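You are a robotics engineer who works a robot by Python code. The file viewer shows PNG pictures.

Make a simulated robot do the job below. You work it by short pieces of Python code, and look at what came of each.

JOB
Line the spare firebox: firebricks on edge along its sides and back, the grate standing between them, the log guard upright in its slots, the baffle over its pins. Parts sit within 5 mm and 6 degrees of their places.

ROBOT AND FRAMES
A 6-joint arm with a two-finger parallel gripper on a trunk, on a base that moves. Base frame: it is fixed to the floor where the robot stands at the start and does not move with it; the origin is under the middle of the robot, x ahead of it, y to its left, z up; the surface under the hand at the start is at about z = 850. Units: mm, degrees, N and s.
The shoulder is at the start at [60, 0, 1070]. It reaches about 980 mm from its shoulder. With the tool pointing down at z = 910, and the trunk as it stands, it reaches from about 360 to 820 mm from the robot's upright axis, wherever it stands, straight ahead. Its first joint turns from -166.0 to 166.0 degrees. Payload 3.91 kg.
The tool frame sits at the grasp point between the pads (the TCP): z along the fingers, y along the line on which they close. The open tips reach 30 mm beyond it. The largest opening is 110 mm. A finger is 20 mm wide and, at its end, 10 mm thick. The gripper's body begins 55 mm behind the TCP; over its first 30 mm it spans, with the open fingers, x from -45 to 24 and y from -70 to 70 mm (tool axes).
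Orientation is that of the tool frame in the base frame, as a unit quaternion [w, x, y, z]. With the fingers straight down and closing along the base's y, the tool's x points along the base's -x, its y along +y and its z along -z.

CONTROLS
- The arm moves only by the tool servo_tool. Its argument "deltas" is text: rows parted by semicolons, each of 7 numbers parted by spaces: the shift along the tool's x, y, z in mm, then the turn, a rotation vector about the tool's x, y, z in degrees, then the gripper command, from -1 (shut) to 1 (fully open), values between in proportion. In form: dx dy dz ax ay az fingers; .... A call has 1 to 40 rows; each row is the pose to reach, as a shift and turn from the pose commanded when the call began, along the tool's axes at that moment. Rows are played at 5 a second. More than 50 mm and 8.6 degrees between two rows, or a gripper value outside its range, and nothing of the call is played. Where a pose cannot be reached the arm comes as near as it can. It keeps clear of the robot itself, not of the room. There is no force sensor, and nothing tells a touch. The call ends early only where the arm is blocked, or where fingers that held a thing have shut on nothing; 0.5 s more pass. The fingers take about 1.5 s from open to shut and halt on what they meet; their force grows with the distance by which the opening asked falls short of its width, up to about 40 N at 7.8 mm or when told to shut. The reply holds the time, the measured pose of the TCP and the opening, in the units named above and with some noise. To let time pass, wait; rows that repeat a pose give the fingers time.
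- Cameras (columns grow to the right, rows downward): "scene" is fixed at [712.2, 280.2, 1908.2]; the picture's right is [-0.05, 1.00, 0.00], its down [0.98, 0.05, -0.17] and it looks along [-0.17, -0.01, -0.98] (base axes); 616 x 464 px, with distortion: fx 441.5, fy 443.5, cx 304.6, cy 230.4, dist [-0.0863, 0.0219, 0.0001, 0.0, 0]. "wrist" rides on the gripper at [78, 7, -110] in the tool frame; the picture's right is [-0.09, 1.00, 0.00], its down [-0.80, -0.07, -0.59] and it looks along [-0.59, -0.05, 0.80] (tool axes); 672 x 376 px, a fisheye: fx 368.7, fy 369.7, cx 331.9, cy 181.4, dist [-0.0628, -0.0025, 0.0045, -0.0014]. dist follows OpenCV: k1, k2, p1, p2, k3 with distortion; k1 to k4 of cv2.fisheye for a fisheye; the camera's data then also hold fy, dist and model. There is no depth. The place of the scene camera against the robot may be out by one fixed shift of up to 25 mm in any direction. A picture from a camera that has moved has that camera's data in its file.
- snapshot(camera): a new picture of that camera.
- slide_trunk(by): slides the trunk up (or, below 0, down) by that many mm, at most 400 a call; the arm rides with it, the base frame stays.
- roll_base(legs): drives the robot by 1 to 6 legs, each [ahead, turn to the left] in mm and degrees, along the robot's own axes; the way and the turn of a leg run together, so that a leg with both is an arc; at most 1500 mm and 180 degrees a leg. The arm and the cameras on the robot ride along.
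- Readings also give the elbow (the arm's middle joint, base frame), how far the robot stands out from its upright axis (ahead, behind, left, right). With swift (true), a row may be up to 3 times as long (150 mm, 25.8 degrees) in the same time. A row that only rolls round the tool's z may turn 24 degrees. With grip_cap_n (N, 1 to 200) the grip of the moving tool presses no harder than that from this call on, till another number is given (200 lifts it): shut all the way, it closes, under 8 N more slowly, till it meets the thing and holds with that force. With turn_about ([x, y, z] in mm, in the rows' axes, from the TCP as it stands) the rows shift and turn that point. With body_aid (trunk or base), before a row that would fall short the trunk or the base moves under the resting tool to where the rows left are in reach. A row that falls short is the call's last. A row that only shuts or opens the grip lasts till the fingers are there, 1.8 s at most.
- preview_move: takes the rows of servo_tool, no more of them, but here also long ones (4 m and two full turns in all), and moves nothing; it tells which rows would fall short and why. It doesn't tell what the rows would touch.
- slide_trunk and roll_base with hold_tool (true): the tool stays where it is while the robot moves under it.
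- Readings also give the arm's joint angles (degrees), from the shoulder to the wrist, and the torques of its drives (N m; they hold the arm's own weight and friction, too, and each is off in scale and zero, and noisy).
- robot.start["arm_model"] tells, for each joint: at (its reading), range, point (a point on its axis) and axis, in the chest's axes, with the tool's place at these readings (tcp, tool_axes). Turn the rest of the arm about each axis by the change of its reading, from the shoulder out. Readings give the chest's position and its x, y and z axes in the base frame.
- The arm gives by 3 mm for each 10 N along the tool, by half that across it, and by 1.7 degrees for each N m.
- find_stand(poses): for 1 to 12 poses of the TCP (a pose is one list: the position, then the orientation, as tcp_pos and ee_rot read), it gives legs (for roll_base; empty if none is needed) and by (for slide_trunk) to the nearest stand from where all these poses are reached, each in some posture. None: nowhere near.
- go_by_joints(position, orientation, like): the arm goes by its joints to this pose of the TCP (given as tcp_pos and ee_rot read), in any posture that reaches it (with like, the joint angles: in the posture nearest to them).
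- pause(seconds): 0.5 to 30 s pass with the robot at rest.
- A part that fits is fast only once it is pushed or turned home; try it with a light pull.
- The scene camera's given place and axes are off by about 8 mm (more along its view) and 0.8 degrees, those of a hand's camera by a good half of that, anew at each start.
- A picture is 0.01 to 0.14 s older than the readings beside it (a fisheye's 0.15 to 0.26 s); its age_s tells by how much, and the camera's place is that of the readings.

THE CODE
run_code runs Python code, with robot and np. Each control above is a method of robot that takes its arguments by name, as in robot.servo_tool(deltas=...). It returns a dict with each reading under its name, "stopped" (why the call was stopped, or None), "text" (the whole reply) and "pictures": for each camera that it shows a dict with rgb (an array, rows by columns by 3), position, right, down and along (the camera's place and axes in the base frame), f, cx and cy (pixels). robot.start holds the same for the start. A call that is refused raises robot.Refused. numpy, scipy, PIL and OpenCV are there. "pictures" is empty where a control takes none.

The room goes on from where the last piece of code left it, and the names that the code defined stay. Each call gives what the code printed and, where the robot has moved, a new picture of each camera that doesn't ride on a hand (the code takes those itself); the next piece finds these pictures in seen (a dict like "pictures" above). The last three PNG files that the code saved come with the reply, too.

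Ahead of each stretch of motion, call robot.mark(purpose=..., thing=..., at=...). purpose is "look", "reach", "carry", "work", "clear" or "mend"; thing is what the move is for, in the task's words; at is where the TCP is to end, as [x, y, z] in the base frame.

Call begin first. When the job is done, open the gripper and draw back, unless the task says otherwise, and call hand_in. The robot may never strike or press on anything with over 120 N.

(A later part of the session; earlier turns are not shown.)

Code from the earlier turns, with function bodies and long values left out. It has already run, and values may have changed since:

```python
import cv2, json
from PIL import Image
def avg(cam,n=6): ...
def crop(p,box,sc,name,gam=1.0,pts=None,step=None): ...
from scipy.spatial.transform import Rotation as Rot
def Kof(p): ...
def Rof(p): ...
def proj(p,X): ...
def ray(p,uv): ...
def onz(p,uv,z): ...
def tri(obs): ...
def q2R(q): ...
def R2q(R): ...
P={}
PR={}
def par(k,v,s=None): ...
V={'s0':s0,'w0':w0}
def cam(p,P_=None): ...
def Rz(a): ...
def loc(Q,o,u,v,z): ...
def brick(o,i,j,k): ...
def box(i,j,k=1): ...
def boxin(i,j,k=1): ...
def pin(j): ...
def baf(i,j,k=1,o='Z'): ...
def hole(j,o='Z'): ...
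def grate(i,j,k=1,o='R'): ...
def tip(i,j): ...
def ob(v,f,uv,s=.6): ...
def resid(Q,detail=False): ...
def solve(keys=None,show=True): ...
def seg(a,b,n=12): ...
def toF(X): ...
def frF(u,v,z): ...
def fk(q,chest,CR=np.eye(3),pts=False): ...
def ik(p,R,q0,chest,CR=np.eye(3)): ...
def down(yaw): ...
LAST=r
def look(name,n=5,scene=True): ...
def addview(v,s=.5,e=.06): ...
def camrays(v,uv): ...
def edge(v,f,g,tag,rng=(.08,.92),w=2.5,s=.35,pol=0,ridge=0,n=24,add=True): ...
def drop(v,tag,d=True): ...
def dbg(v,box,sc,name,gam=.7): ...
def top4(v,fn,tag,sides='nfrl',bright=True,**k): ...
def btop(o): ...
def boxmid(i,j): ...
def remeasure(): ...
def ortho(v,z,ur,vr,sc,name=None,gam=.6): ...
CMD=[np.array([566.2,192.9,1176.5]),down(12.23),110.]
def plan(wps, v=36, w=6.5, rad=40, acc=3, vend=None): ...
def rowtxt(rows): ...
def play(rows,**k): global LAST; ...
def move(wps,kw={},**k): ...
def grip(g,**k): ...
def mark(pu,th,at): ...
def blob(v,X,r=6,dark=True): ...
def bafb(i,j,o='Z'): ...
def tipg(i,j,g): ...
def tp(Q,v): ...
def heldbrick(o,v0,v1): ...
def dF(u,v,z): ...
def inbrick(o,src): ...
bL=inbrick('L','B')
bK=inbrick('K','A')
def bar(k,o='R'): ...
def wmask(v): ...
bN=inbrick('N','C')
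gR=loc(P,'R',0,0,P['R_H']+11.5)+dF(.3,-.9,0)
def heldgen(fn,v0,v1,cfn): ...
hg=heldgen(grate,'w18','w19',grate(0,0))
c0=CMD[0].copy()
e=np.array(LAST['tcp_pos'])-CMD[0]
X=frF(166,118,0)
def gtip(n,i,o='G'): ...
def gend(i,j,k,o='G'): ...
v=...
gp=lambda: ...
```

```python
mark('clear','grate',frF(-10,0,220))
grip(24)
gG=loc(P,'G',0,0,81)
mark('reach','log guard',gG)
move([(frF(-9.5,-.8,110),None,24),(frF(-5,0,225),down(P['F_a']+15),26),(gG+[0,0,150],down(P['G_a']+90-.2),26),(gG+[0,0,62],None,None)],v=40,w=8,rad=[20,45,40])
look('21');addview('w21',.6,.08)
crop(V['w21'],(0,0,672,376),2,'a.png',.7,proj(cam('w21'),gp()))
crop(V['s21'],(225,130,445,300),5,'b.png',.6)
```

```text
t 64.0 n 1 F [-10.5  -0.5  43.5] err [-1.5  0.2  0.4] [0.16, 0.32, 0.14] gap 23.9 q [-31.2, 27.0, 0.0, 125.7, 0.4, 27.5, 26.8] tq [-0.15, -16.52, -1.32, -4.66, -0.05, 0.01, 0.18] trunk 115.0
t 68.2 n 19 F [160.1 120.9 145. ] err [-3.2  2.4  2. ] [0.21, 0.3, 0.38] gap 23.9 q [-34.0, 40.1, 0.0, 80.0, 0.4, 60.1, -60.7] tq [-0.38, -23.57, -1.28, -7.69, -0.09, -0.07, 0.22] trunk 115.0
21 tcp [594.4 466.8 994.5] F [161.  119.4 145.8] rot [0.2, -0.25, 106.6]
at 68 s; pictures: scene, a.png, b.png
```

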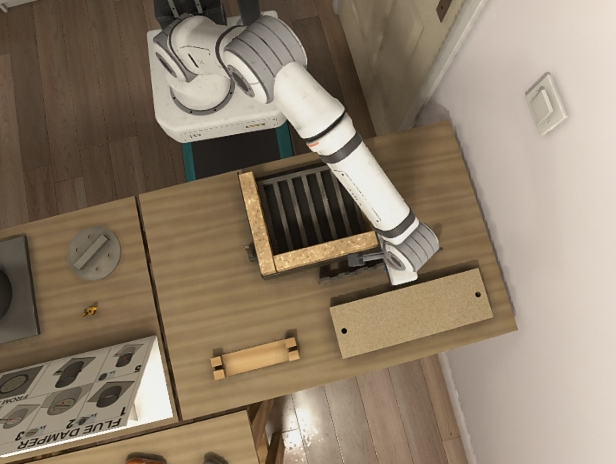

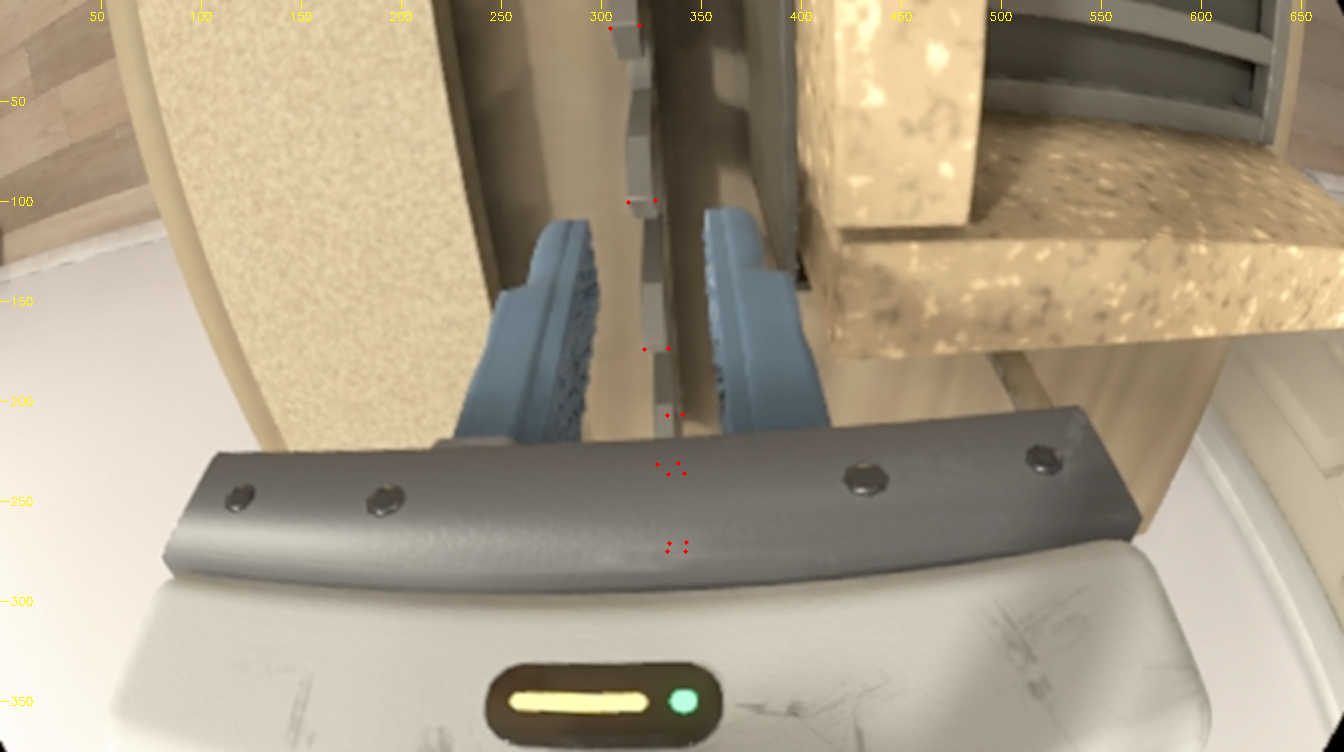

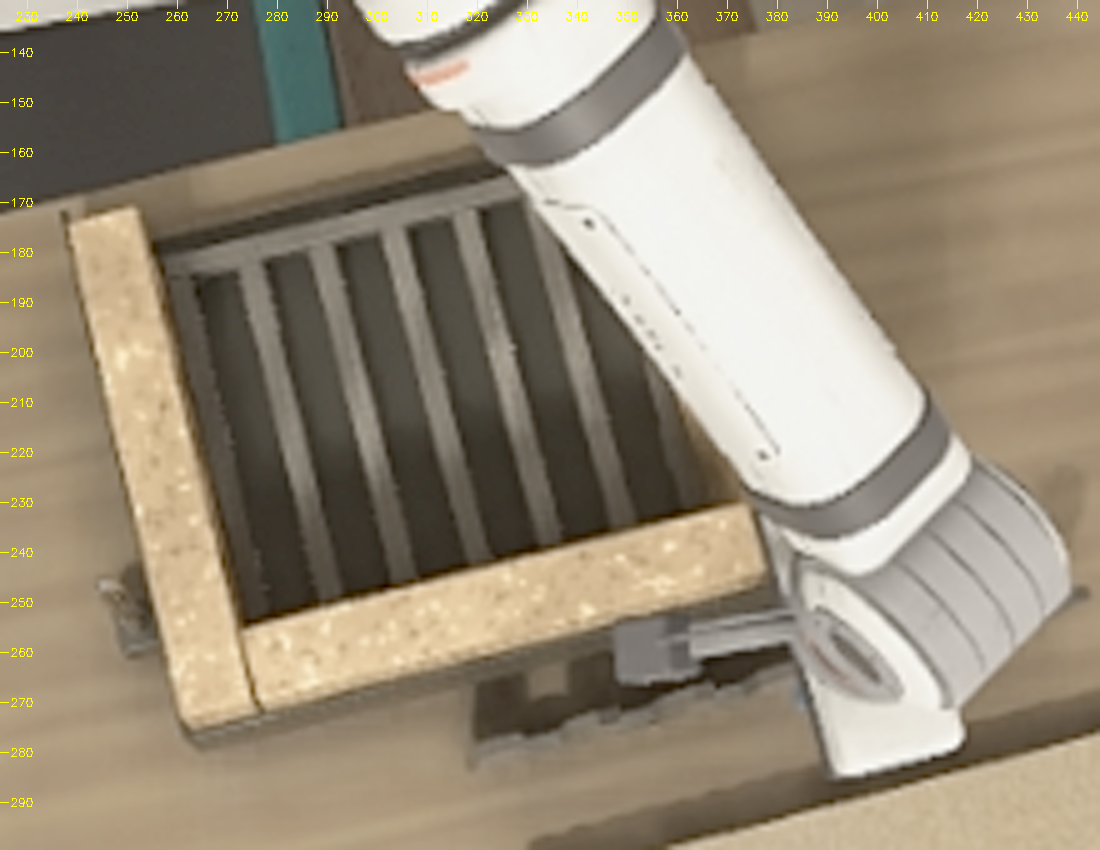

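```python
def sync(v,k=1.):
    p=(2*tp(P,v)[0]+np.array(LAST['tcp_pos']))/3 if v+'_dx' in P else (V[v]['tcp']+np.array(LAST['tcp_pos']))/2
    CMD[0]=CMD[0]+k*(p-CMD[0]); CMD[1]=Rot.from_matrix([CMD[1],V[v]['R'],q2R(LAST['ee_rot'])]).mean([1-k+1e-6,k*.6,k*.4]).as_matrix()
v='w21'
top4(v,bN,'N','l',rng=(.8,.97),w=4);top4(v,bN,'N','f',w=4);top4(v,bL,'L','l',rng=(.3,.95),w=4);top4(v,bL,'L','r',rng=(.3,.8),w=4);top4(v,baf,'Z','nf',rng=(.25,.7),w=4)
solve(show=False)
for f in(bL,bN): print(toF([f(i,j)(P) for i in(-1,1) for j in(-1,1)])[:,:2].ravel())
print(toF(tp(P,'w21')[0]))
sync('w21',.85)
gG=loc(P,'G',0,0,82)
mark('reach','log guard',gG)
move([(gG,down(P['G_a']+90),None)],v=22)
look('22',scene=False)
crop(V['w22'],(0,0,672,376),2,'a.png',.7,proj(cam('w22'),gp()))
```

```text
cost 129.2 730
  big s0 [262.2 277.6] [-1.   0.1]
  big w0 [535.  138.5] [ 1.7 -0.1]
  big w1 [486.5 102.5] [1.9 0.9]
  line w5 hbl [-0.5 -0.9]
[-109.4  117.3 -109.4  148.8  118.9  117.4  118.9  149. ]
[ 120.7 -115.    89.2 -114.8  121.9  113.6   90.4  113.7]
[[160.9 119.7 146.9]]
t 70.0 n 6 F [163.5 117.2  78.9] err [ 0.2 -1.4 -3.1] [-0.16, 0.02, -0.22] gap 23.9 q [-33.7, 45.0, 0.0, 82.0, -0.1, 53.1, -60.4] tq [-0.25, -24.09, -1.27, -7.35, -0.09, -0.03, 0.17] trunk 115.0
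22 tcp [597.4 466.  928.6] F [163.6 117.8  80. ] rot [0.02, 0.2, 106.33]
at 70 s; pictures: scene, a.png
```

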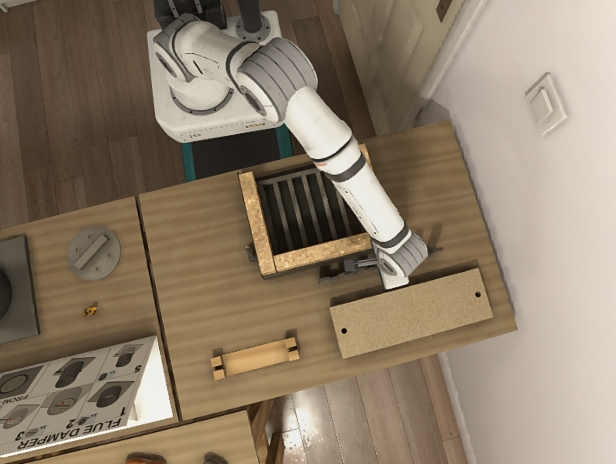

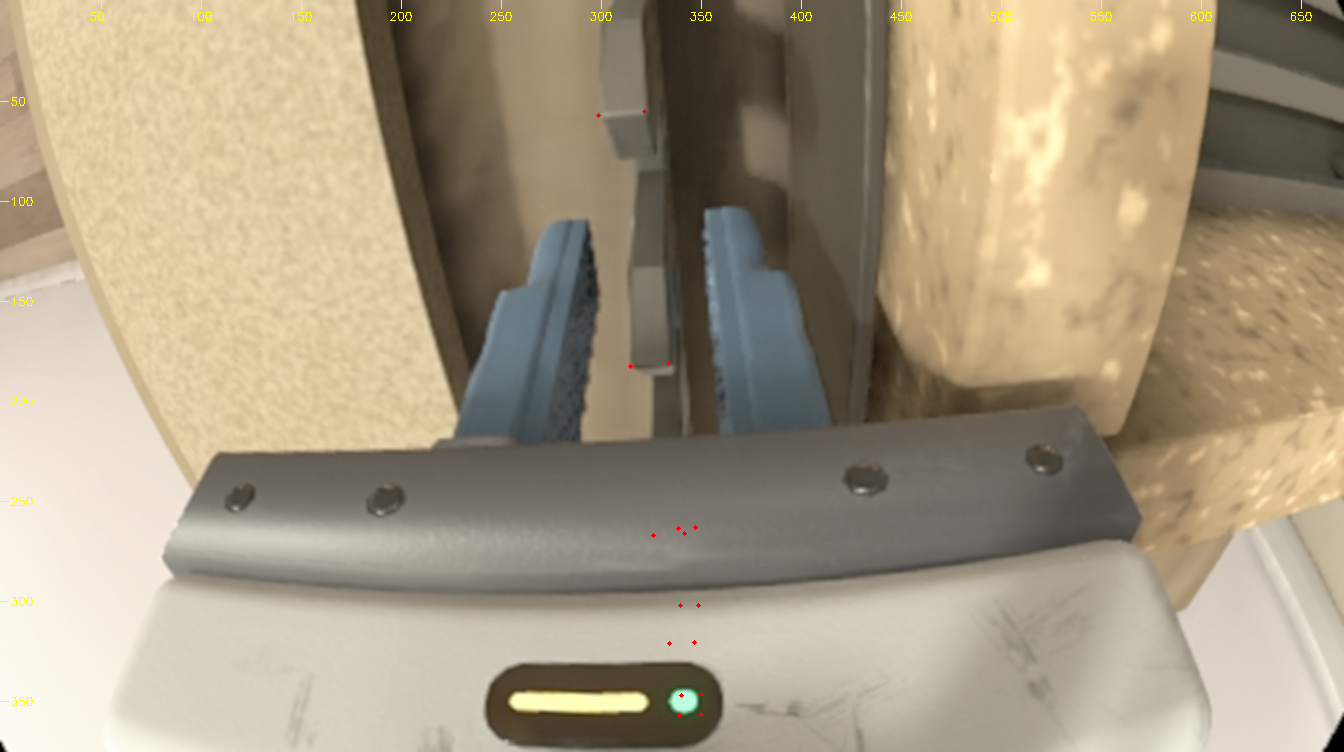

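```python
wp=[(gG+[0,0,190],None,None),(frF(20,0,272),down(P['F_a']+90),None),(frF(-62,0,252),None,None)]
print(robot.preview_move(deltas=rowtxt(plan(wp+[(frF(-119,0,215),None,None),(frF(-119,0,88),None,None)],v=40)))['text'])
grip(0)
look('23',scene=False);addview('w23',.6,.08)
mark('carry','log guard',frF(-118.5,0,90))
move(wp,v=32,rad=[45,40])
look('24');addview('w24',.6,.08)
crop(V['w24'],(0,0,672,376),2,'a.png',.7)
crop(V['w24'],(330,90,480,220),8,'b.png',.5,proj(cam('w24'),[box(-1,1)(P),boxin(-1,1)(P),bL(-1,-1)(P),bL(-1,1)(P)]))
crop(V['s24'],(225,100,445,300),5,'c.png',.6)
```

```text
every row is in reach
t 70.7 n 1 F [162.1 117.2  79. ] err [-1.2 -1.4 -3. ] [-0.16, 0.02, -0.22] gap 7.3 q [-33.8, 45.0, 0.0, 82.1, -0.1, 53.0, -60.3] tq [-0.23, -24.61, -1.33, -7.46, -0.11, -0.07, 0.19] trunk 115.0
23 tcp [596.6 466.7 927.6] F [163.1 118.7  79. ] rot [-0.05, 0.14, 106.33]
t 74.8 n 18 F [-61.3  -0.3 251.1] err [ 0.7 -0.3 -0.9] [-0.16, 0.02, -0.21] gap 7.3 q [-34.9, 0.4, 0.0, 121.8, -0.1, 58.0, -59.3] tq [0.14, -12.64, -1.34, -11.08, -0.03, 0.13, 0.14] trunk 115.0
24 tcp [ 416.   287.4 1100.7] F [-61.   -2.1 252. ] rot [0.08, 0.17, 106.47]
at 75 s; pictures: scene, a.png, b.png, c.png
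```

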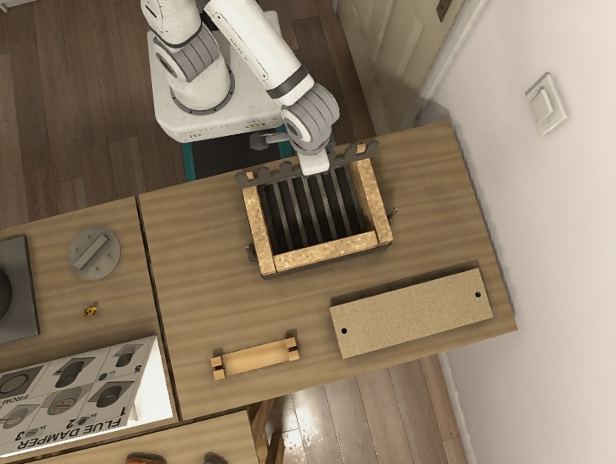

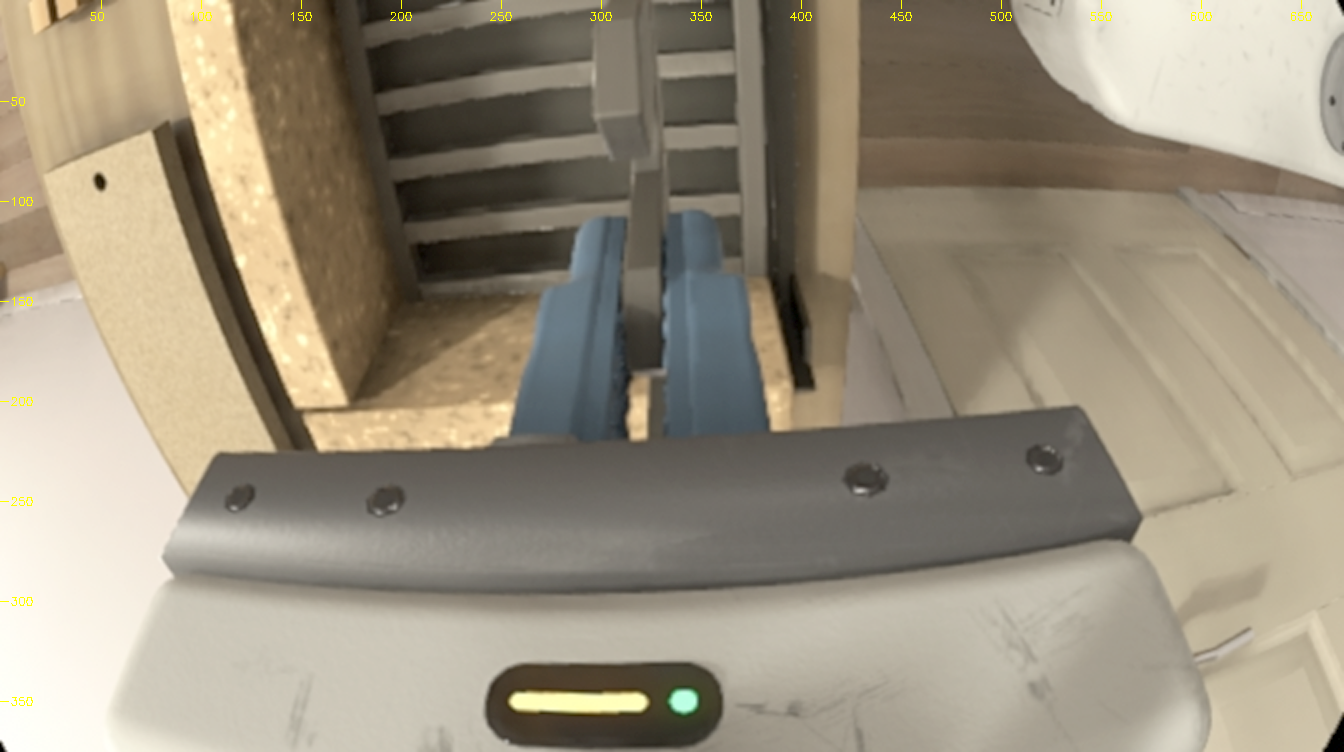

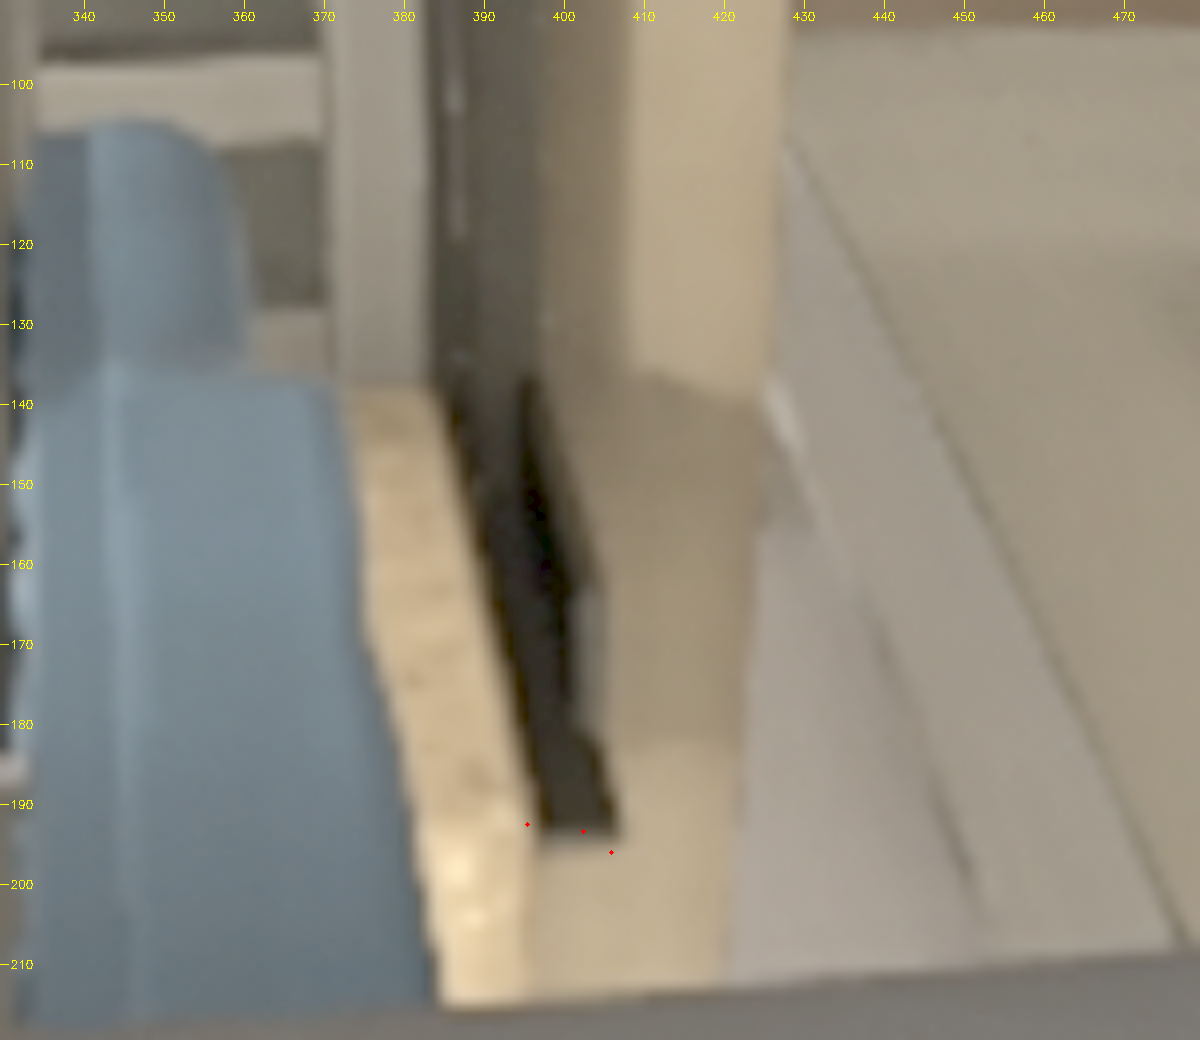

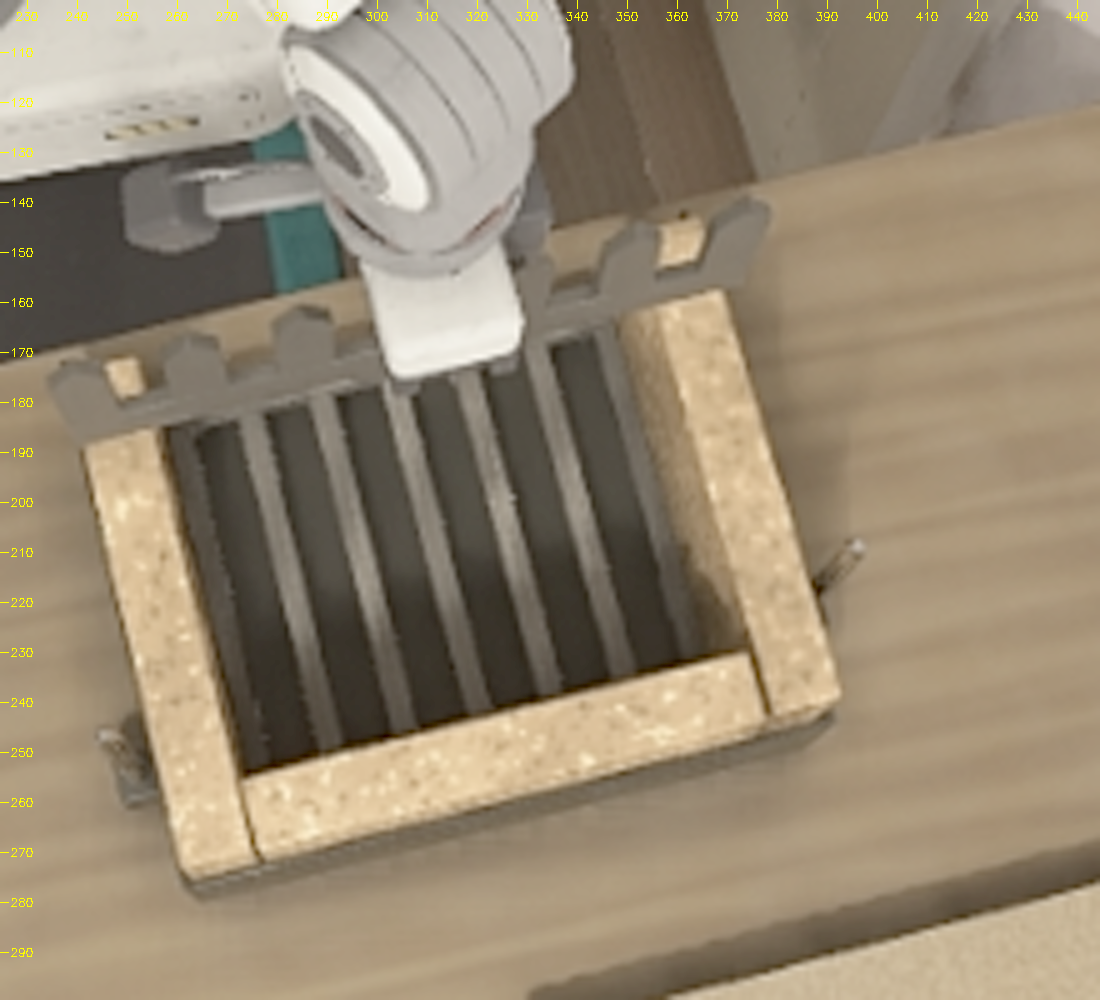

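```python
v='w24'
top4(v,baf,'Z','nf',rng=(.03,.6),w=4);top4(v,baf,'Z','r',w=4);top4(v,bN,'N','l',rng=(.4,.95),w=4);top4(v,bN,'N','f',w=4);top4(v,bL,'L','r',rng=(.55,.8),w=4)
edge(v,bL(-1,-1,0),bL(-1,-1,1),'Lv',pol=bL(0,-1),rng=(.3,.95),w=4);edge(v,boxin(-1,1),boxin(1,1),'inl',pol=box(-1,2),rng=(-.005,.025),w=4)
par('c_H',60,10);par('c_o',-124,5);par('c_t',3.5,.7);par('c_i',-113.5,3)
ch=lambda k,dt,j,vv:(lambda Q:loc(Q,'F',Q[k]+dt*Q['c_t'],j*(Q['F_W']/2-Q['F_t']-vv),Q['c_H']))
ob(v,ch('c_o',0,1,0),(401.3,180.7),.6);ob(v,ch('c_o',-1,1,0),(404.9,181),.6);ob(v,ch('c_o',0,1,20),(401.6,163.3),.8)
ob(v,lambda Q:loc(Q,'F',-Q['F_D']/2,Q['F_W']/2-Q['F_t'],Q['F_H']),(407.2,194.3),.6)
for k,dt,j,uv in[('c_o',-.5,-1,(244,173.9)),('c_o',-.5,1,(355.2,147)),('c_i',.5,-1,(245.3,178.9)),('c_i',.5,1,(356.3,151.8))]: ob('s0',ch(k,dt,j,10),uv,.45)
hq=heldgen(gend,'w23','w24',gend(0,0,1));ht=heldgen(gtip,'w23','w24',gend(0,0,1))
ob(v,ht(3,1),(297,58.7),1);ob(v,ht(3,-1),(319,57),1)
edge('s24',hq(1,-1,0),hq(1,1,0),'g1',rng=(.01,.09),s=.3);edge('s24',hq(1,-1,0),hq(1,1,0),'g2',rng=(.87,.98),s=.3)
edge('s24',hq(1,1,0),hq(1,1,1),'g3',rng=(.3,.9),s=.6,add=False)
solve(show=False)
print({k:round(float(P[k]),1) for k in P if k[0] in 'cGF'})
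print(toF([hq(i,j,0)(P) for i in(-1,1) for j in(-1,1)]),toF(tp(P,'w24')[0]),toF(CMD[0]))
for f in(bL,bK): print(toF([f(i,j)(P) for i in(-1,1) for j in(-1,1)])[:,:2].ravel())
crop(V['s24'],(225,125,395,205),7,'a.png',.6,proj(cam('s24'),[hq(1,j,k)(P) for j in(-1,1) for k in(0,1)]+[ht(n,-1)(P) for n in range(1,8)]))
crop(V['w24'],(260,0,430,220),5,'b.png',.5,proj(cam('w24'),[ht(n,i)(P) for n in range(1,8) for i in(-1,1)]+[ch(k,0,1,x)(P) for k in('c_o','c_i') for x in(0,20)]+[hq(-1,j,0)(P) for j in(-.3,-.2,-.1,0,.1)]))
```

```text
cost 146.9 786
  big tool [445.7 136.5] [-0.6  1.1]
  big s0 [262.2 277.6] [-1.   0.1]
  big w0 [535.  138.5] [ 1.7 -0.1]
  big w1 [486.5 102.5] [1.9 0.9]
  line w5 hbl [-0.5 -1. ]
{'F_x': 473.5, 'F_y': 306.7, 'F_a': 16.5, 'F_D': 253.3, 'F_W': 306.5, 'F_H': 83.9, 'F_t': 3.7, 'F_f': 9.6, 'G_x': 596.7, 'G_y': 466.8, 'G_a': 16.5, 'G_T': 6.6, 'G_W': 294.6, 'G_H': 90.1, 'G_p': 45.1, 'G_h': 76.0, 'c_H': 61.1, 'c_o': -124.2, 'c_t': 3.6, 'c_i': -114.7}
[[ -63.5 -148.8  172.5]
 [ -64.5  145.8  172.3]
 [ -56.9 -148.8  172.5]
 [ -57.9  145.8  172.3]] [[-60.6  -2.2 251.2]] [[-61.6  -0.1 251.9]]
[-109.2  117.  -109.2  148.5  119.1  117.1  119.   148.6]
[-107.4 -147.8 -107.1 -116.2  120.5 -150.2  120.8 -118.7]
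at 75 s; pictures: a.png, b.png
```

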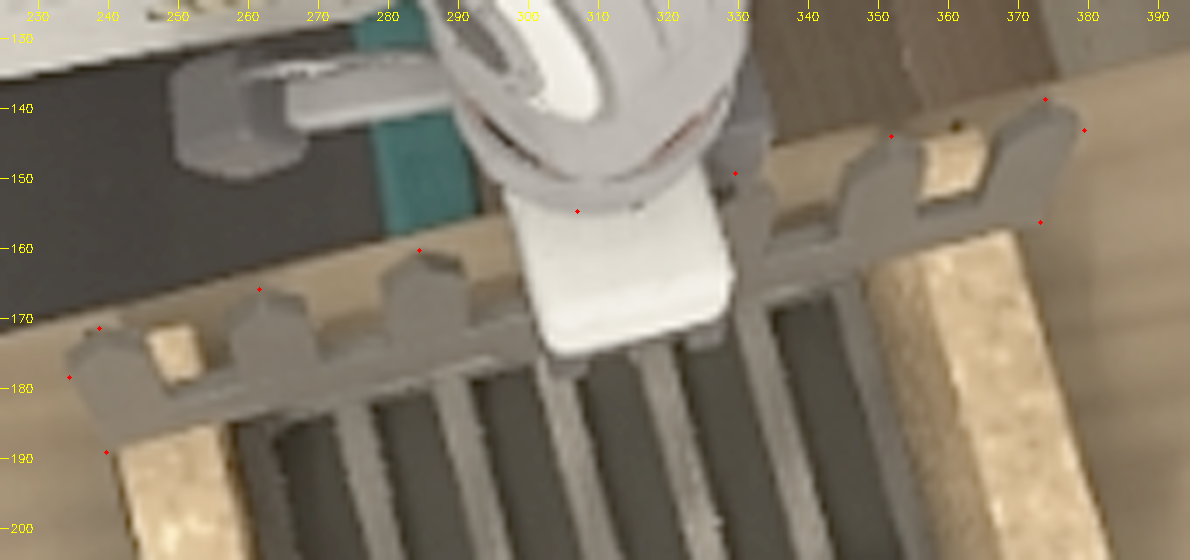

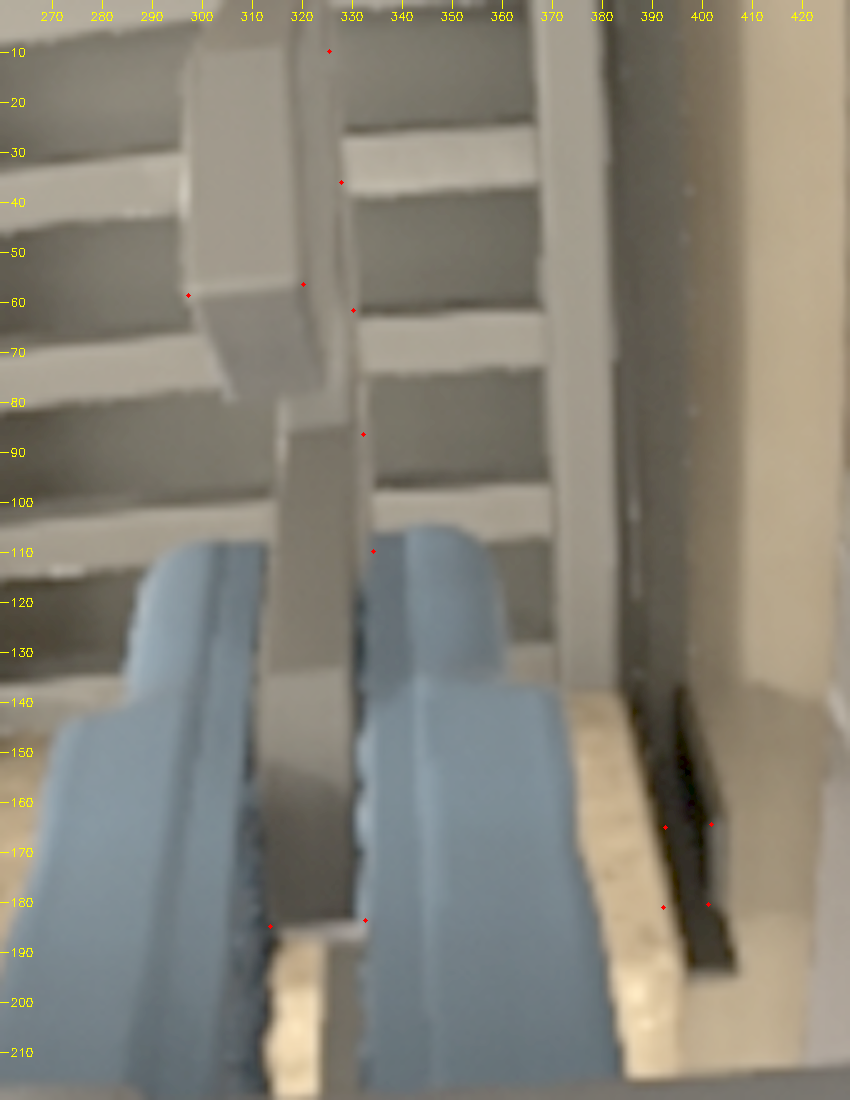

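```python
c0=CMD[0].copy()
mark('carry','log guard',c0+dF(-58.7,1.3,-164))
move([(c0+dF(-58.7,1.3,-18),Rz(-.17)@CMD[1],None),(c0+dF(-58.7,1.3,-80),None,None)],v=24,rad=22)
look('25');addview('w25',.6,.08)
def measG(n):
    v='w'+n
    top4(v,bN,'N','l',rng=(.4,.95),w=4);top4(v,bN,'N','f',w=4);top4(v,bL,'L','r',rng=(.55,.8),w=4)
    hq=heldgen(gend,'w23',v,gend(0,0,1));ht=heldgen(gtip,'w23',v,gend(0,0,1))
    return hq,ht
X=frF(-10,-1,0);par('S_x',X[0]);par('S_y',X[1]);par('S_a',P['F_a']-90)
def sbar(k): return lambda i,j:(lambda Q:bar(k,'S')(i,j)(Q)+[0,0,Q['F_f']])
par('S_f',-107,3);par('S_g',-95,3);par('T_f',-153,5);par('T_a',0,.3);par('F_fr',-127.5,2)
fl=lambda k,vv,z:(lambda Q:loc(Q,'F',Q[k]+(Q['T_a']*vv/57.3 if k=='T_f' else -(Q['S_a']+90-Q['F_a'])*vv/57.3 if k[0]=='S' else 0),vv,z(Q)))
zt=lambda Q:0;zs=lambda Q:Q['F_f']+Q['R_H'];zf=lambda Q:Q['F_f']
def front(v):
    edge(v,fl('T_f',-40,zt),fl('T_f',70,zt),'Tf',w=5)
    for k in(-1,-2,0): top4(v,sbar(k),'sb%d'%k,'nf',rng=(.45,.9),w=3)
front('w24');edge('w24',fl('S_f',-40,zs),fl('S_f',100,zs),'Sf',w=3);edge('w24',fl('S_g',-40,zs),fl('S_g',100,zs),'Sg',w=3,n=50);edge('w24',fl('F_fr',-40,zf),fl('F_fr',100,zf),'Ff',w=3)
front('w25');hq,ht=measG('25')
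solve(show=False)
print({k:round(float(P[k]),1) for k in P if k[0] in 'cST'},toF(loc(P,'S',0,0,0)))
print(toF([hq(i,j,0)(P) for i in(-1,1) for j in(-1,1)]),toF(tp(P,'w25')[0]),toF(CMD[0]))
crop(V['s25'],(225,125,395,205),7,'a.png',.6,proj(cam('s25'),[hq(1,j,k)(P) for j in(-1,1) for k in(0,1)]+[ht(n,-1)(P) for n in range(1,8)]))
dbg('w25',(0,0,672,376),2,'b.png',.6)
```

```text
t 76.9 n 8 F [-121.4    0.7  168.5] err [-1.1 -0.5 -3.4] [-0.16, 0.02, -0.04] gap 7.3 q [-40.4, 1.1, 0.0, 136.0, -0.1, 43.0, -53.7] tq [-0.54, -11.79, -1.21, -9.05, -0.13, -0.03, 0.2] trunk 115.0
25 tcp [ 356.9  274.3 1018.2] F [-121.     2.   169.5] rot [-0.03, 0.2, 106.24]
no edge w24 Tf
no edge w25 Tf
no edge w25 Lr
cost 160.9 834
  big tool [445.7 136.5] [-0.6  1.1]
  big s0 [262.2 277.6] [-1.   0.1]
  big w0 [535.  138.5] [ 1.7 -0.1]
  big w1 [486.5 102.5] [1.9 0.9]
  line w5 hbl [-0.5 -1. ]
{'c_H': 61.2, 'c_o': -124.2, 'c_t': 3.6, 'c_i': -114.8, 'S_x': 464.2, 'S_y': 303.0, 'S_a': -73.6, 'S_f': -107.8, 'S_g': -95.9, 'T_f': -153.0, 'T_a': 0.0} [[-10.  -1.   0.]]
[[-123.7 -146.7   91.6]
 [-123.4  147.8   91. ]
 [-117.1 -146.7   91.6]
 [-116.8  147.8   91. ]] [[-120.4    0.1  170.1]] [[-120.3    1.   171.9]]
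at 77 s; pictures: scene, a.png, b.png
```

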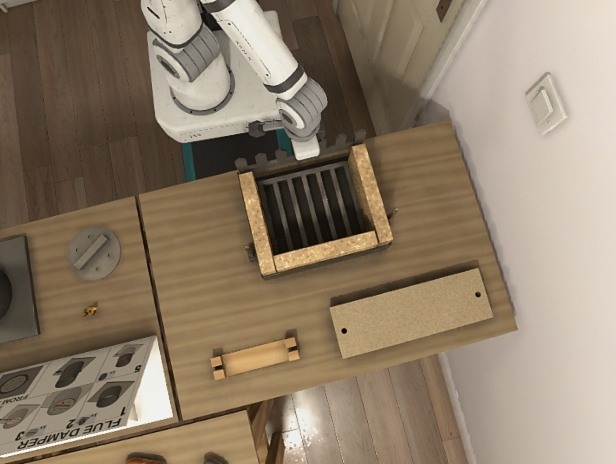

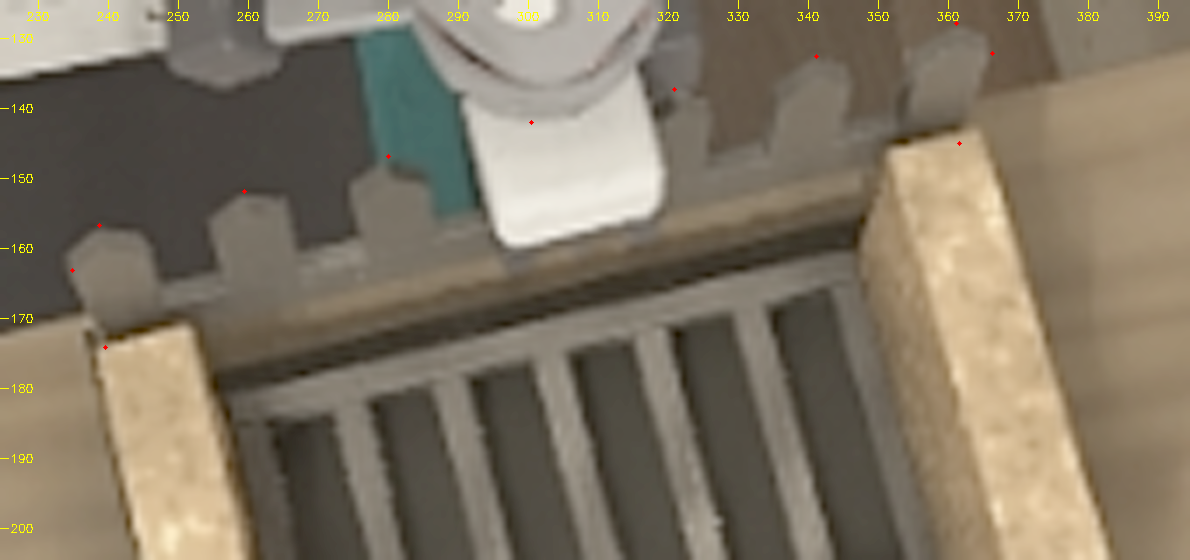

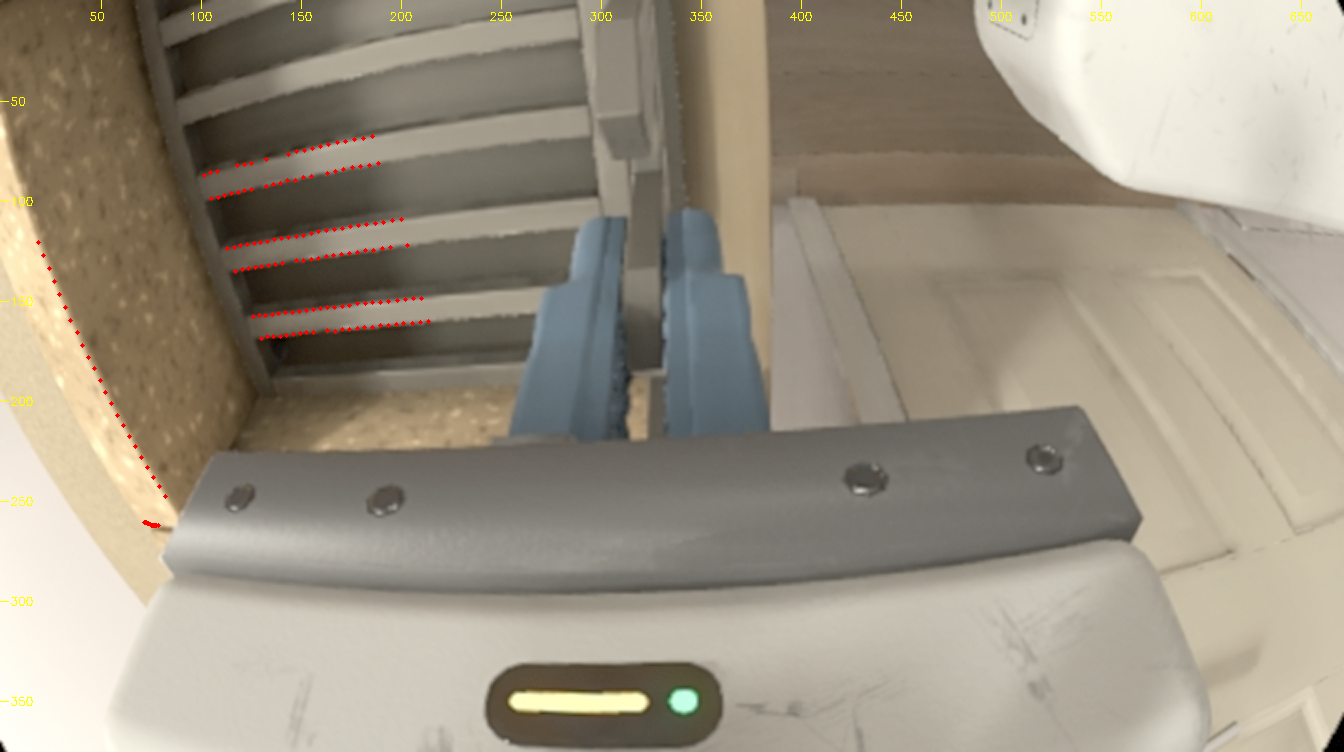

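```python
c0=CMD[0].copy()
move([(c0+dF(1.0,-.3,-16),None,None),(c0+dF(1.1,-.3,-41),None,None)],v=14,rad=6)
z=toF(LAST['tcp_pos'])[0,2]
if abs(z-128.3)<2.6 and abs(LAST['joint torques'][5])<.3 and abs(LAST['joint torques'][4]+.08)<.25:
    move([(c0+dF(1.1,-.3,-82.5),None,None)],v=16)
look('26')
crop(V['w26'],(0,0,672,376),2,'a.png',.7);crop(V['s26'],(225,125,395,205),7,'b.png',.6)
```

```text
t 78.4 n 6 F [-117.3    0.   129.8] err [ 2.  -0.7 -1.1] [-0.16, 0.02, -0.04] gap 7.3 q [-40.3, 6.3, 0.0, 138.3, -0.1, 35.6, -53.8] tq [-0.71, -12.87, -1.26, -8.12, -0.15, 0.05, 0.22] trunk 115.0
t 79.9 n 6 F [-118.2    0.3   88.5] err [ 1.  -0.4 -0.9] [-0.05, 0.25, 0.12] gap 7.3 q [-40.1, 12.1, 0.0, 140.2, 0.0, 27.8, -54.1] tq [-0.18, -13.82, -1.23, -6.59, -0.26, 0.09, 0.31] trunk 115.0
26 tcp [359.9 274.  937.5] F [-118.2    0.7   88.8] rot [-0.02, 0.13, 106.41]
at 80 s; pictures: scene, a.png, b.png
```

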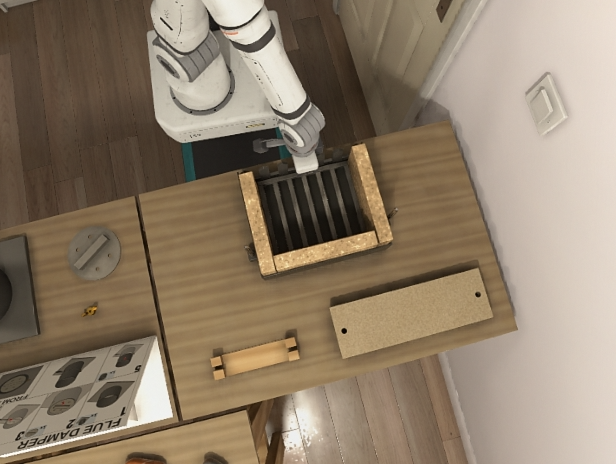

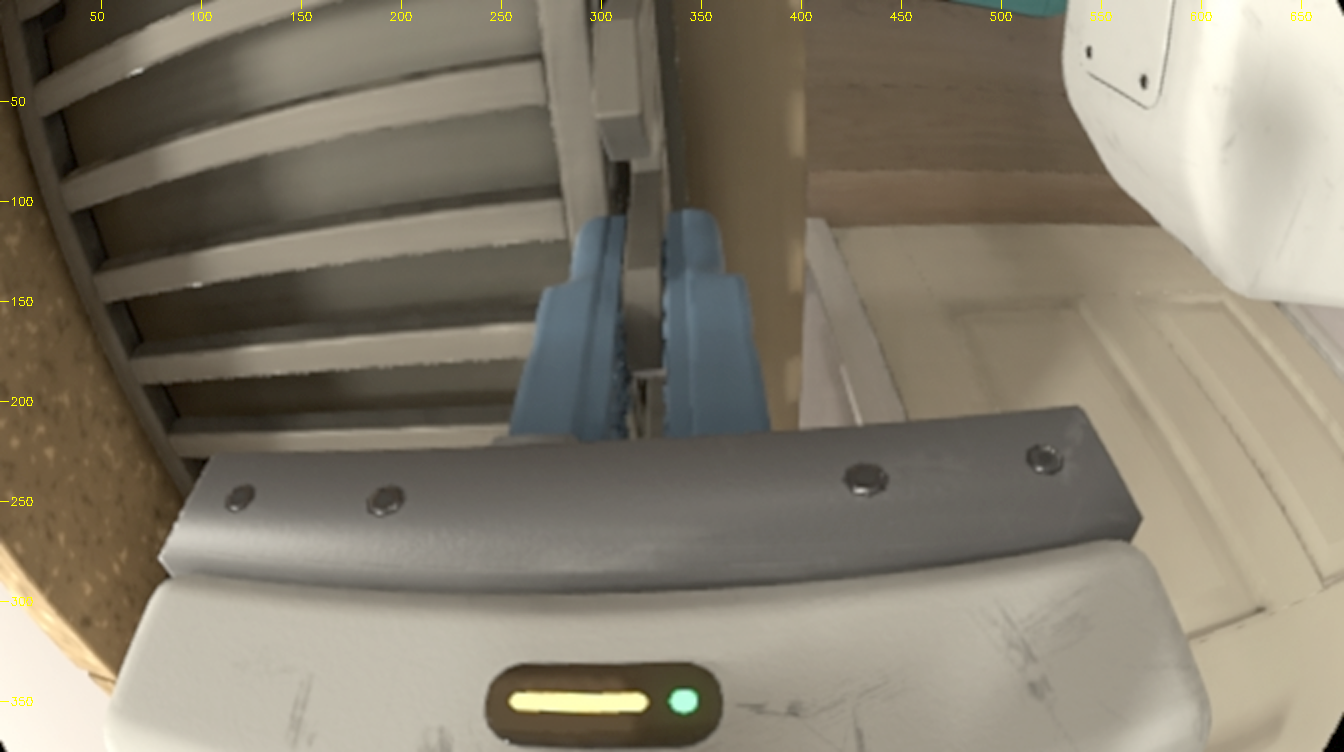

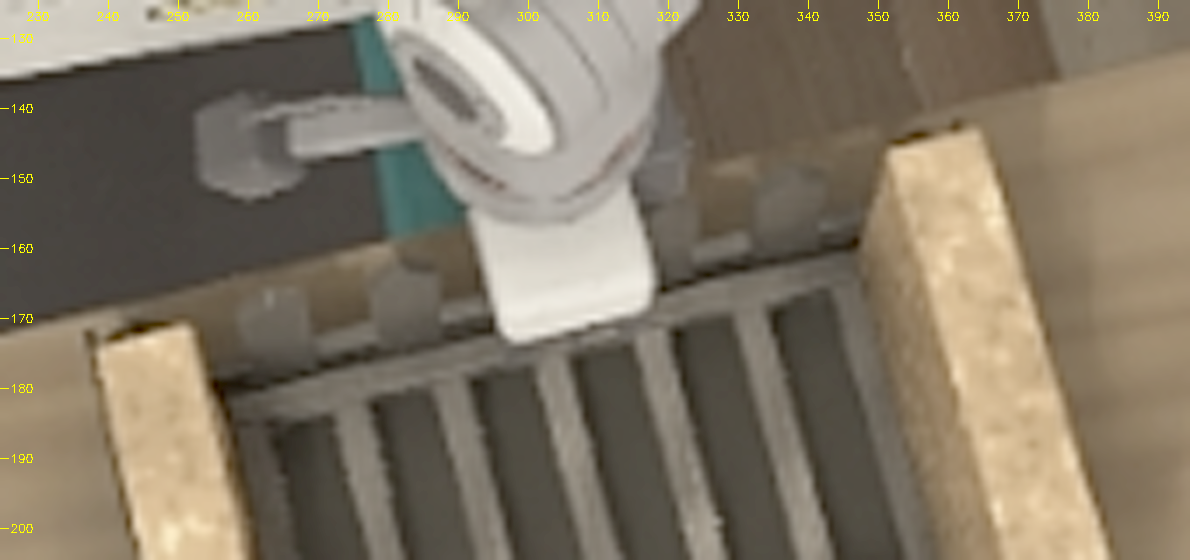

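```python
def toolR(th,psi=0,side=1):
    # th: pitch below the horizontal about v; psi: yaw within the board's plane; side=+1: camera on the +v side
    z=np.array([1.,0,0]);x=np.array([0,side,0.]);R=np.c_[x,np.cross(z,x),z]
    return Rz(P['F_a'])@Rot.from_euler('y',th,degrees=True).as_matrix()@Rz(psi)@R
CH=np.array(LAST['chest position']);CHR=np.array(LAST['chest axes']).T;print(toF(CH),LAST['robot x, y, heading'],LAST['stands out'])
def track(poses,q,ch,chr_,pr=True):
    out=[]
    for nm,p,R in poses:
        q,e=ik(p,R,q,ch,chr_);out.append((q,e))
        if pr: print(nm,toF(p)[0],q,round(e,1),'elbow',toF(fk(q,ch,chr_,True)[2][3])[0])
    return out
def tipup(th,v=215,depth=12,side=1):
    a=np.radians(th);L=120-depth+30
    return frF(345-L*np.cos(a)+10*np.sin(a),v,L*np.sin(a)+10*np.cos(a)),toolR(th,0,side)
for ch,hd in((CH,12.2),(frF(-400,-100,222),16.5)):
  for side in(1,-1):
    print('base',toF(ch),side)
    track([('up%d'%t,*tipup(t,side=side)) for t in(90,75,60,45,30,20)]+[('scoop',frF(212,215,38),toolR(22,0,side)),('pre',frF(110,240,60),toolR(18,0,side))],[-30,60,0,40,0,70,120 if side==1 else -60],ch,Rz(hd))
print('table',toF(onz(cam('w17'),[(22,206),(511,188),(300,200)],P['tz'])),toF(onz(cam('w21'),[(60,30),(130,215)],P['tz'])))
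cs=cam('s0');d=ray(cs,[(546,104)])[0]@Rz(P['F_a']);o=toF(cs['position'])[0];print('switch',o+d*(425-o[1])/d[1])
print('wall foot',toF(onz(cs,[(446,370),(465,455)],0)),'door',toF(onz(cs,[(340,15),(375,135)],0)))
```

```text
[[-441.9 -187.6  221.1]] [104.5, 3.6, 12.3] [370.0, 260.0, 269.0, 263.0]
base [[-441.9 -187.6  221.1]] 1
up90 [355. 215. 138.] [-33.1  76.2   0.   11.2   0.   85.7 118.9] 63.8 elbow [-34.2   0.1 279.8]
up75 [318.9 215.  135.9] [-36.4  75.1   0.   13.6  -8.1  78.6 122.8] 0.0 elbow [-46.7  18.7 287.8]
up60 [284.7 215.  124.5] [-40.   53.9   0.   61.5 -25.7  42.5 141.5] 0.0 elbow [-102.1   10.   426.6]
up45 [254.5 215.  104.7] [-43.3  49.9   0.   76.6 -56.2  30.8 172. ] 17.2 elbow [-125.8   16.   450.2]
up30 [230.5 215.   77.7] [-44.6  52.6   0.   73.5 -60.9  32.8 172. ] 97.3 elbow [-122.7   28.6  434.3]
up20 [218.7 215.   56.6] [-45.9  56.6   0.   68.3 -64.5  36.2 172. ] 148.9 elbow [-117.3   43.9  409.9]
scoop [212. 215.  38.] [-46.   57.5   0.   69.1 -63.2  35.3 172. ] 147.6 elbow [-115.4   46.1  404.3]
pre [110. 240.  60.] [-54.   48.3   0.   80.  -61.1  40.9 172. ] 189.6 elbow [-173.    55.2  459.1]
base [[-441.9 -187.6  221.1]] -1
up90 [355. 215. 138.] [-33.1  76.2   0.   11.2   0.   85.7 -61.1] 63.8 elbow [-34.3   0.1 279.8]
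up75 [318.9 215.  135.9] [-36.4  75.2   0.   13.4  -8.1  78.7 -57.2] 0.0 elbow [-46.6  18.8 287.1]
up60 [284.7 215.  124.5] [-40.   53.9   0.   61.5 -25.7  42.5 -38.5] 0.0 elbow [-102.1   10.   426.6]
up45 [254.5 215.  104.7] [-43.9  49.2   0.   79.9 -65.6  29.7   2.8] 0.0 elbow [-129.9   16.9  453.9]
up30 [230.5 215.   77.7] [ -47.3   50.9    0.    90.2 -106.8   38.2   46. ] 0.0 elbow [-138.2   36.2  444.4]
up20 [218.7 215.   56.6] [ -49.1   54.8    0.    93.2 -120.1   50.    60.9] 0.0 elbow [-135.2   54.2  420.7]
scoop [212. 215.  38.] [ -49.4   56.     0.    93.4 -119.4   49.1   61.4] 0.0 elbow [-133.8   58.2  413.9]
pre [110. 240.  60.] [ -59.7   51.1    0.   104.1 -114.7   59.6   66.4] 0.0 elbow [-192.4   83.8  443.3]
base [[-400. -100.  222.]] 1
up90 [355. 215. 138.] [-24.3  72.7   0.   17.2   0.   90.  114.4] 0.0 elbow [ 18.   62.3 304.9]
up75 [318.9 215.  135.9] [-27.4  49.8   0.   64.4  -8.6  52.7 121.9] 0.0 elbow [-47.3  52.3 451.3]
up60 [284.7 215.  124.5] [-31.   41.5   0.   86.  -31.1  30.  145.2] 0.0 elbow [-89.1  51.4 497. ]
up45 [254.5 215.  104.7] [-33.3  39.4   0.   94.6 -58.8  23.3 172. ] 40.8 elbow [-103.9   55.8  507.5]
up30 [230.5 215.   77.7] [-34.1  40.2   0.   93.8 -62.4  23.8 172. ] 124.2 elbow [-102.8   61.4  503.4]
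up20 [218.7 215.   56.6] [-34.9  41.9   0.   91.9 -65.   25.1 172. ] 179.1 elbow [-98.   69.2 494.6]
scoop [212. 215.  38.] [-35.   43.3   0.   92.2 -63.9  24.4 172. ] 177.9 elbow [-92.9  73.4 487.2]
pre [110. 240.  60.] [-43.3  32.6   0.  103.7 -61.   29.2 172. ] 216.6 elbow [-160.4   69.9  538.8]
base [[-400. -100.  222.]] -1
up90 [355. 215. 138.] [-24.3  72.8   0.   17.2   0.   90.1 -65.6] 0.0 elbow [ 18.   62.4 304.7]
up75 [318.9 215.  135.9] [-27.4  49.8   0.   64.4  -8.6  52.7 -58.1] 0.0 elbow [-47.3  52.3 451.3]
up60 [284.7 215.  124.5] [-31.   41.5   0.   86.  -31.1  30.  -34.8] 0.0 elbow [-89.1  51.4 496.9]
up45 [254.5 215.  104.7] [-35.   39.2   0.  100.8 -88.3  23.9  24.5] 0.0 elbow [-109.2   61.8  508.4]
up30 [230.5 215.   77.7] [ -38.6   42.7    0.   109.8 -124.2   40.9   63.8] 0.0 elbow [-106.9   87.   490.6]
up20 [218.7 215.   56.6] [ -40.6   47.9    0.   112.3 -132.2   55.7   74.5] 0.0 elbow [-95.8 110.2 462.1]
scoop [212. 215.  38.] [ -41.    49.3    0.   112.4 -131.9   54.9   75.4] 0.0 elbow [-92.7 115.3 454.3]
pre [110. 240.  60.] [ -53.1   45.2    0.   122.7 -123.    65.    79.3] 0.0 elbow [-153.8  148.4  477.2]
table [[ 392.7  413.9    0. ]
 [-162.6  413.5    0. ]
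 [  26.5  414.9    0. ]] [[392.5  53.2   0. ]
 [388.2 265.4   0. ]]
switch [-18.  425.  369.4]
wall foot [[ 614.2  455.2 -848.7]
 [ 968.7  434.8 -848.7]] door [[-1127.9   459.8  -848.7]
 [ -473.    448.3  -848.7]]
at 80 s; pictures: none, as the robot has not moved
```

```python
def boxpts(x,y,z,n=6):
    out=[]
    for a in x:
        for b in y: out+=list(seg([a,b,z[0]],[a,b,z[1]],n))
    for c in z:
        for b in y: out+=list(seg([x[0],b,c],[x[1],b,c],n))
        for a in x: out+=list(seg([a,y[0],c],[a,y[1],c],n))
    return np.array(out)
def wire(n,shapes,sc=5,half=60):
    w=V['w'+n];c=cam(V['s'+n]);ce=proj(c,w['tcp']+w['R']@[15,0,-110])[0].astype(int);x0,y0=ce-half
    im=cv2.resize(np.ascontiguousarray(V['s'+n]['rgb'][y0:y0+2*half,x0:x0+2*half]),None,fx=sc,fy=sc,interpolation=cv2.INTER_CUBIC);im=(255*(im/255.)**.8).astype(np.uint8)
    for pts,col in shapes:
        for u,v in proj(c,w['tcp']+pts@w['R'].T): cv2.circle(im,(int((u-x0+.5)*sc),int((v-y0+.5)*sc)),1,col,-1)
    return im
ring=lambda r,z:np.array([[r*np.cos(a),r*np.sin(a),z] for a in np.linspace(0,6.28,24)])
sh=[(boxpts((-26,26),(-55,55),(-70,-115)),(255,0,0)),(boxpts((65,100),(-7,28),(-95,-130)),(0,255,0)),(ring(37,-135),(0,0,255)),(boxpts((-45,-25),(-18,18),(-60,-110)),(255,255,0))]
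Image.fromarray(np.vstack([np.hstack([wire(n,sh) for n in r_]) for r_ in (('17','18'),('24','26'))])).save('a.png')
Image.fromarray(np.vstack([np.hstack([wire(n,sh) for n in r_]) for r_ in (('8','9'),('21','19'))])).save('b.png')
# finger profile on the camera-side face
ct=cam('tool');d=ray(ct,[(401,103),(410,101.5),(418,101.7),(423,105),(429,115),(435,131),(448,133.5),(455,143),(470,175),(485,205)])
for x in(9.3,11): print(x,(ct['position']+d*((x-ct['position'][0])/d[:,0])[:,None]-[0,32.9,0])[:,1:].round(1).tolist())
```

```text
9.3 [[0.6, 29.5], [4.8, 30.7], [8.2, 30.3], [9.7, 26.7], [10.1, 17.1], [9.3, 3.8], [13.8, 1.5], [14.5, -5.4], [14.0, -24.7], [14.2, -39.3]]
11 [[-0.1, 25.9], [4.0, 27.0], [7.4, 26.6], [8.8, 23.1], [9.2, 13.7], [8.4, 0.8], [12.8, -1.4], [13.5, -8.2], [13.1, -27.0], [13.2, -41.2]]
at 80 s; pictures: a.png, b.png
```

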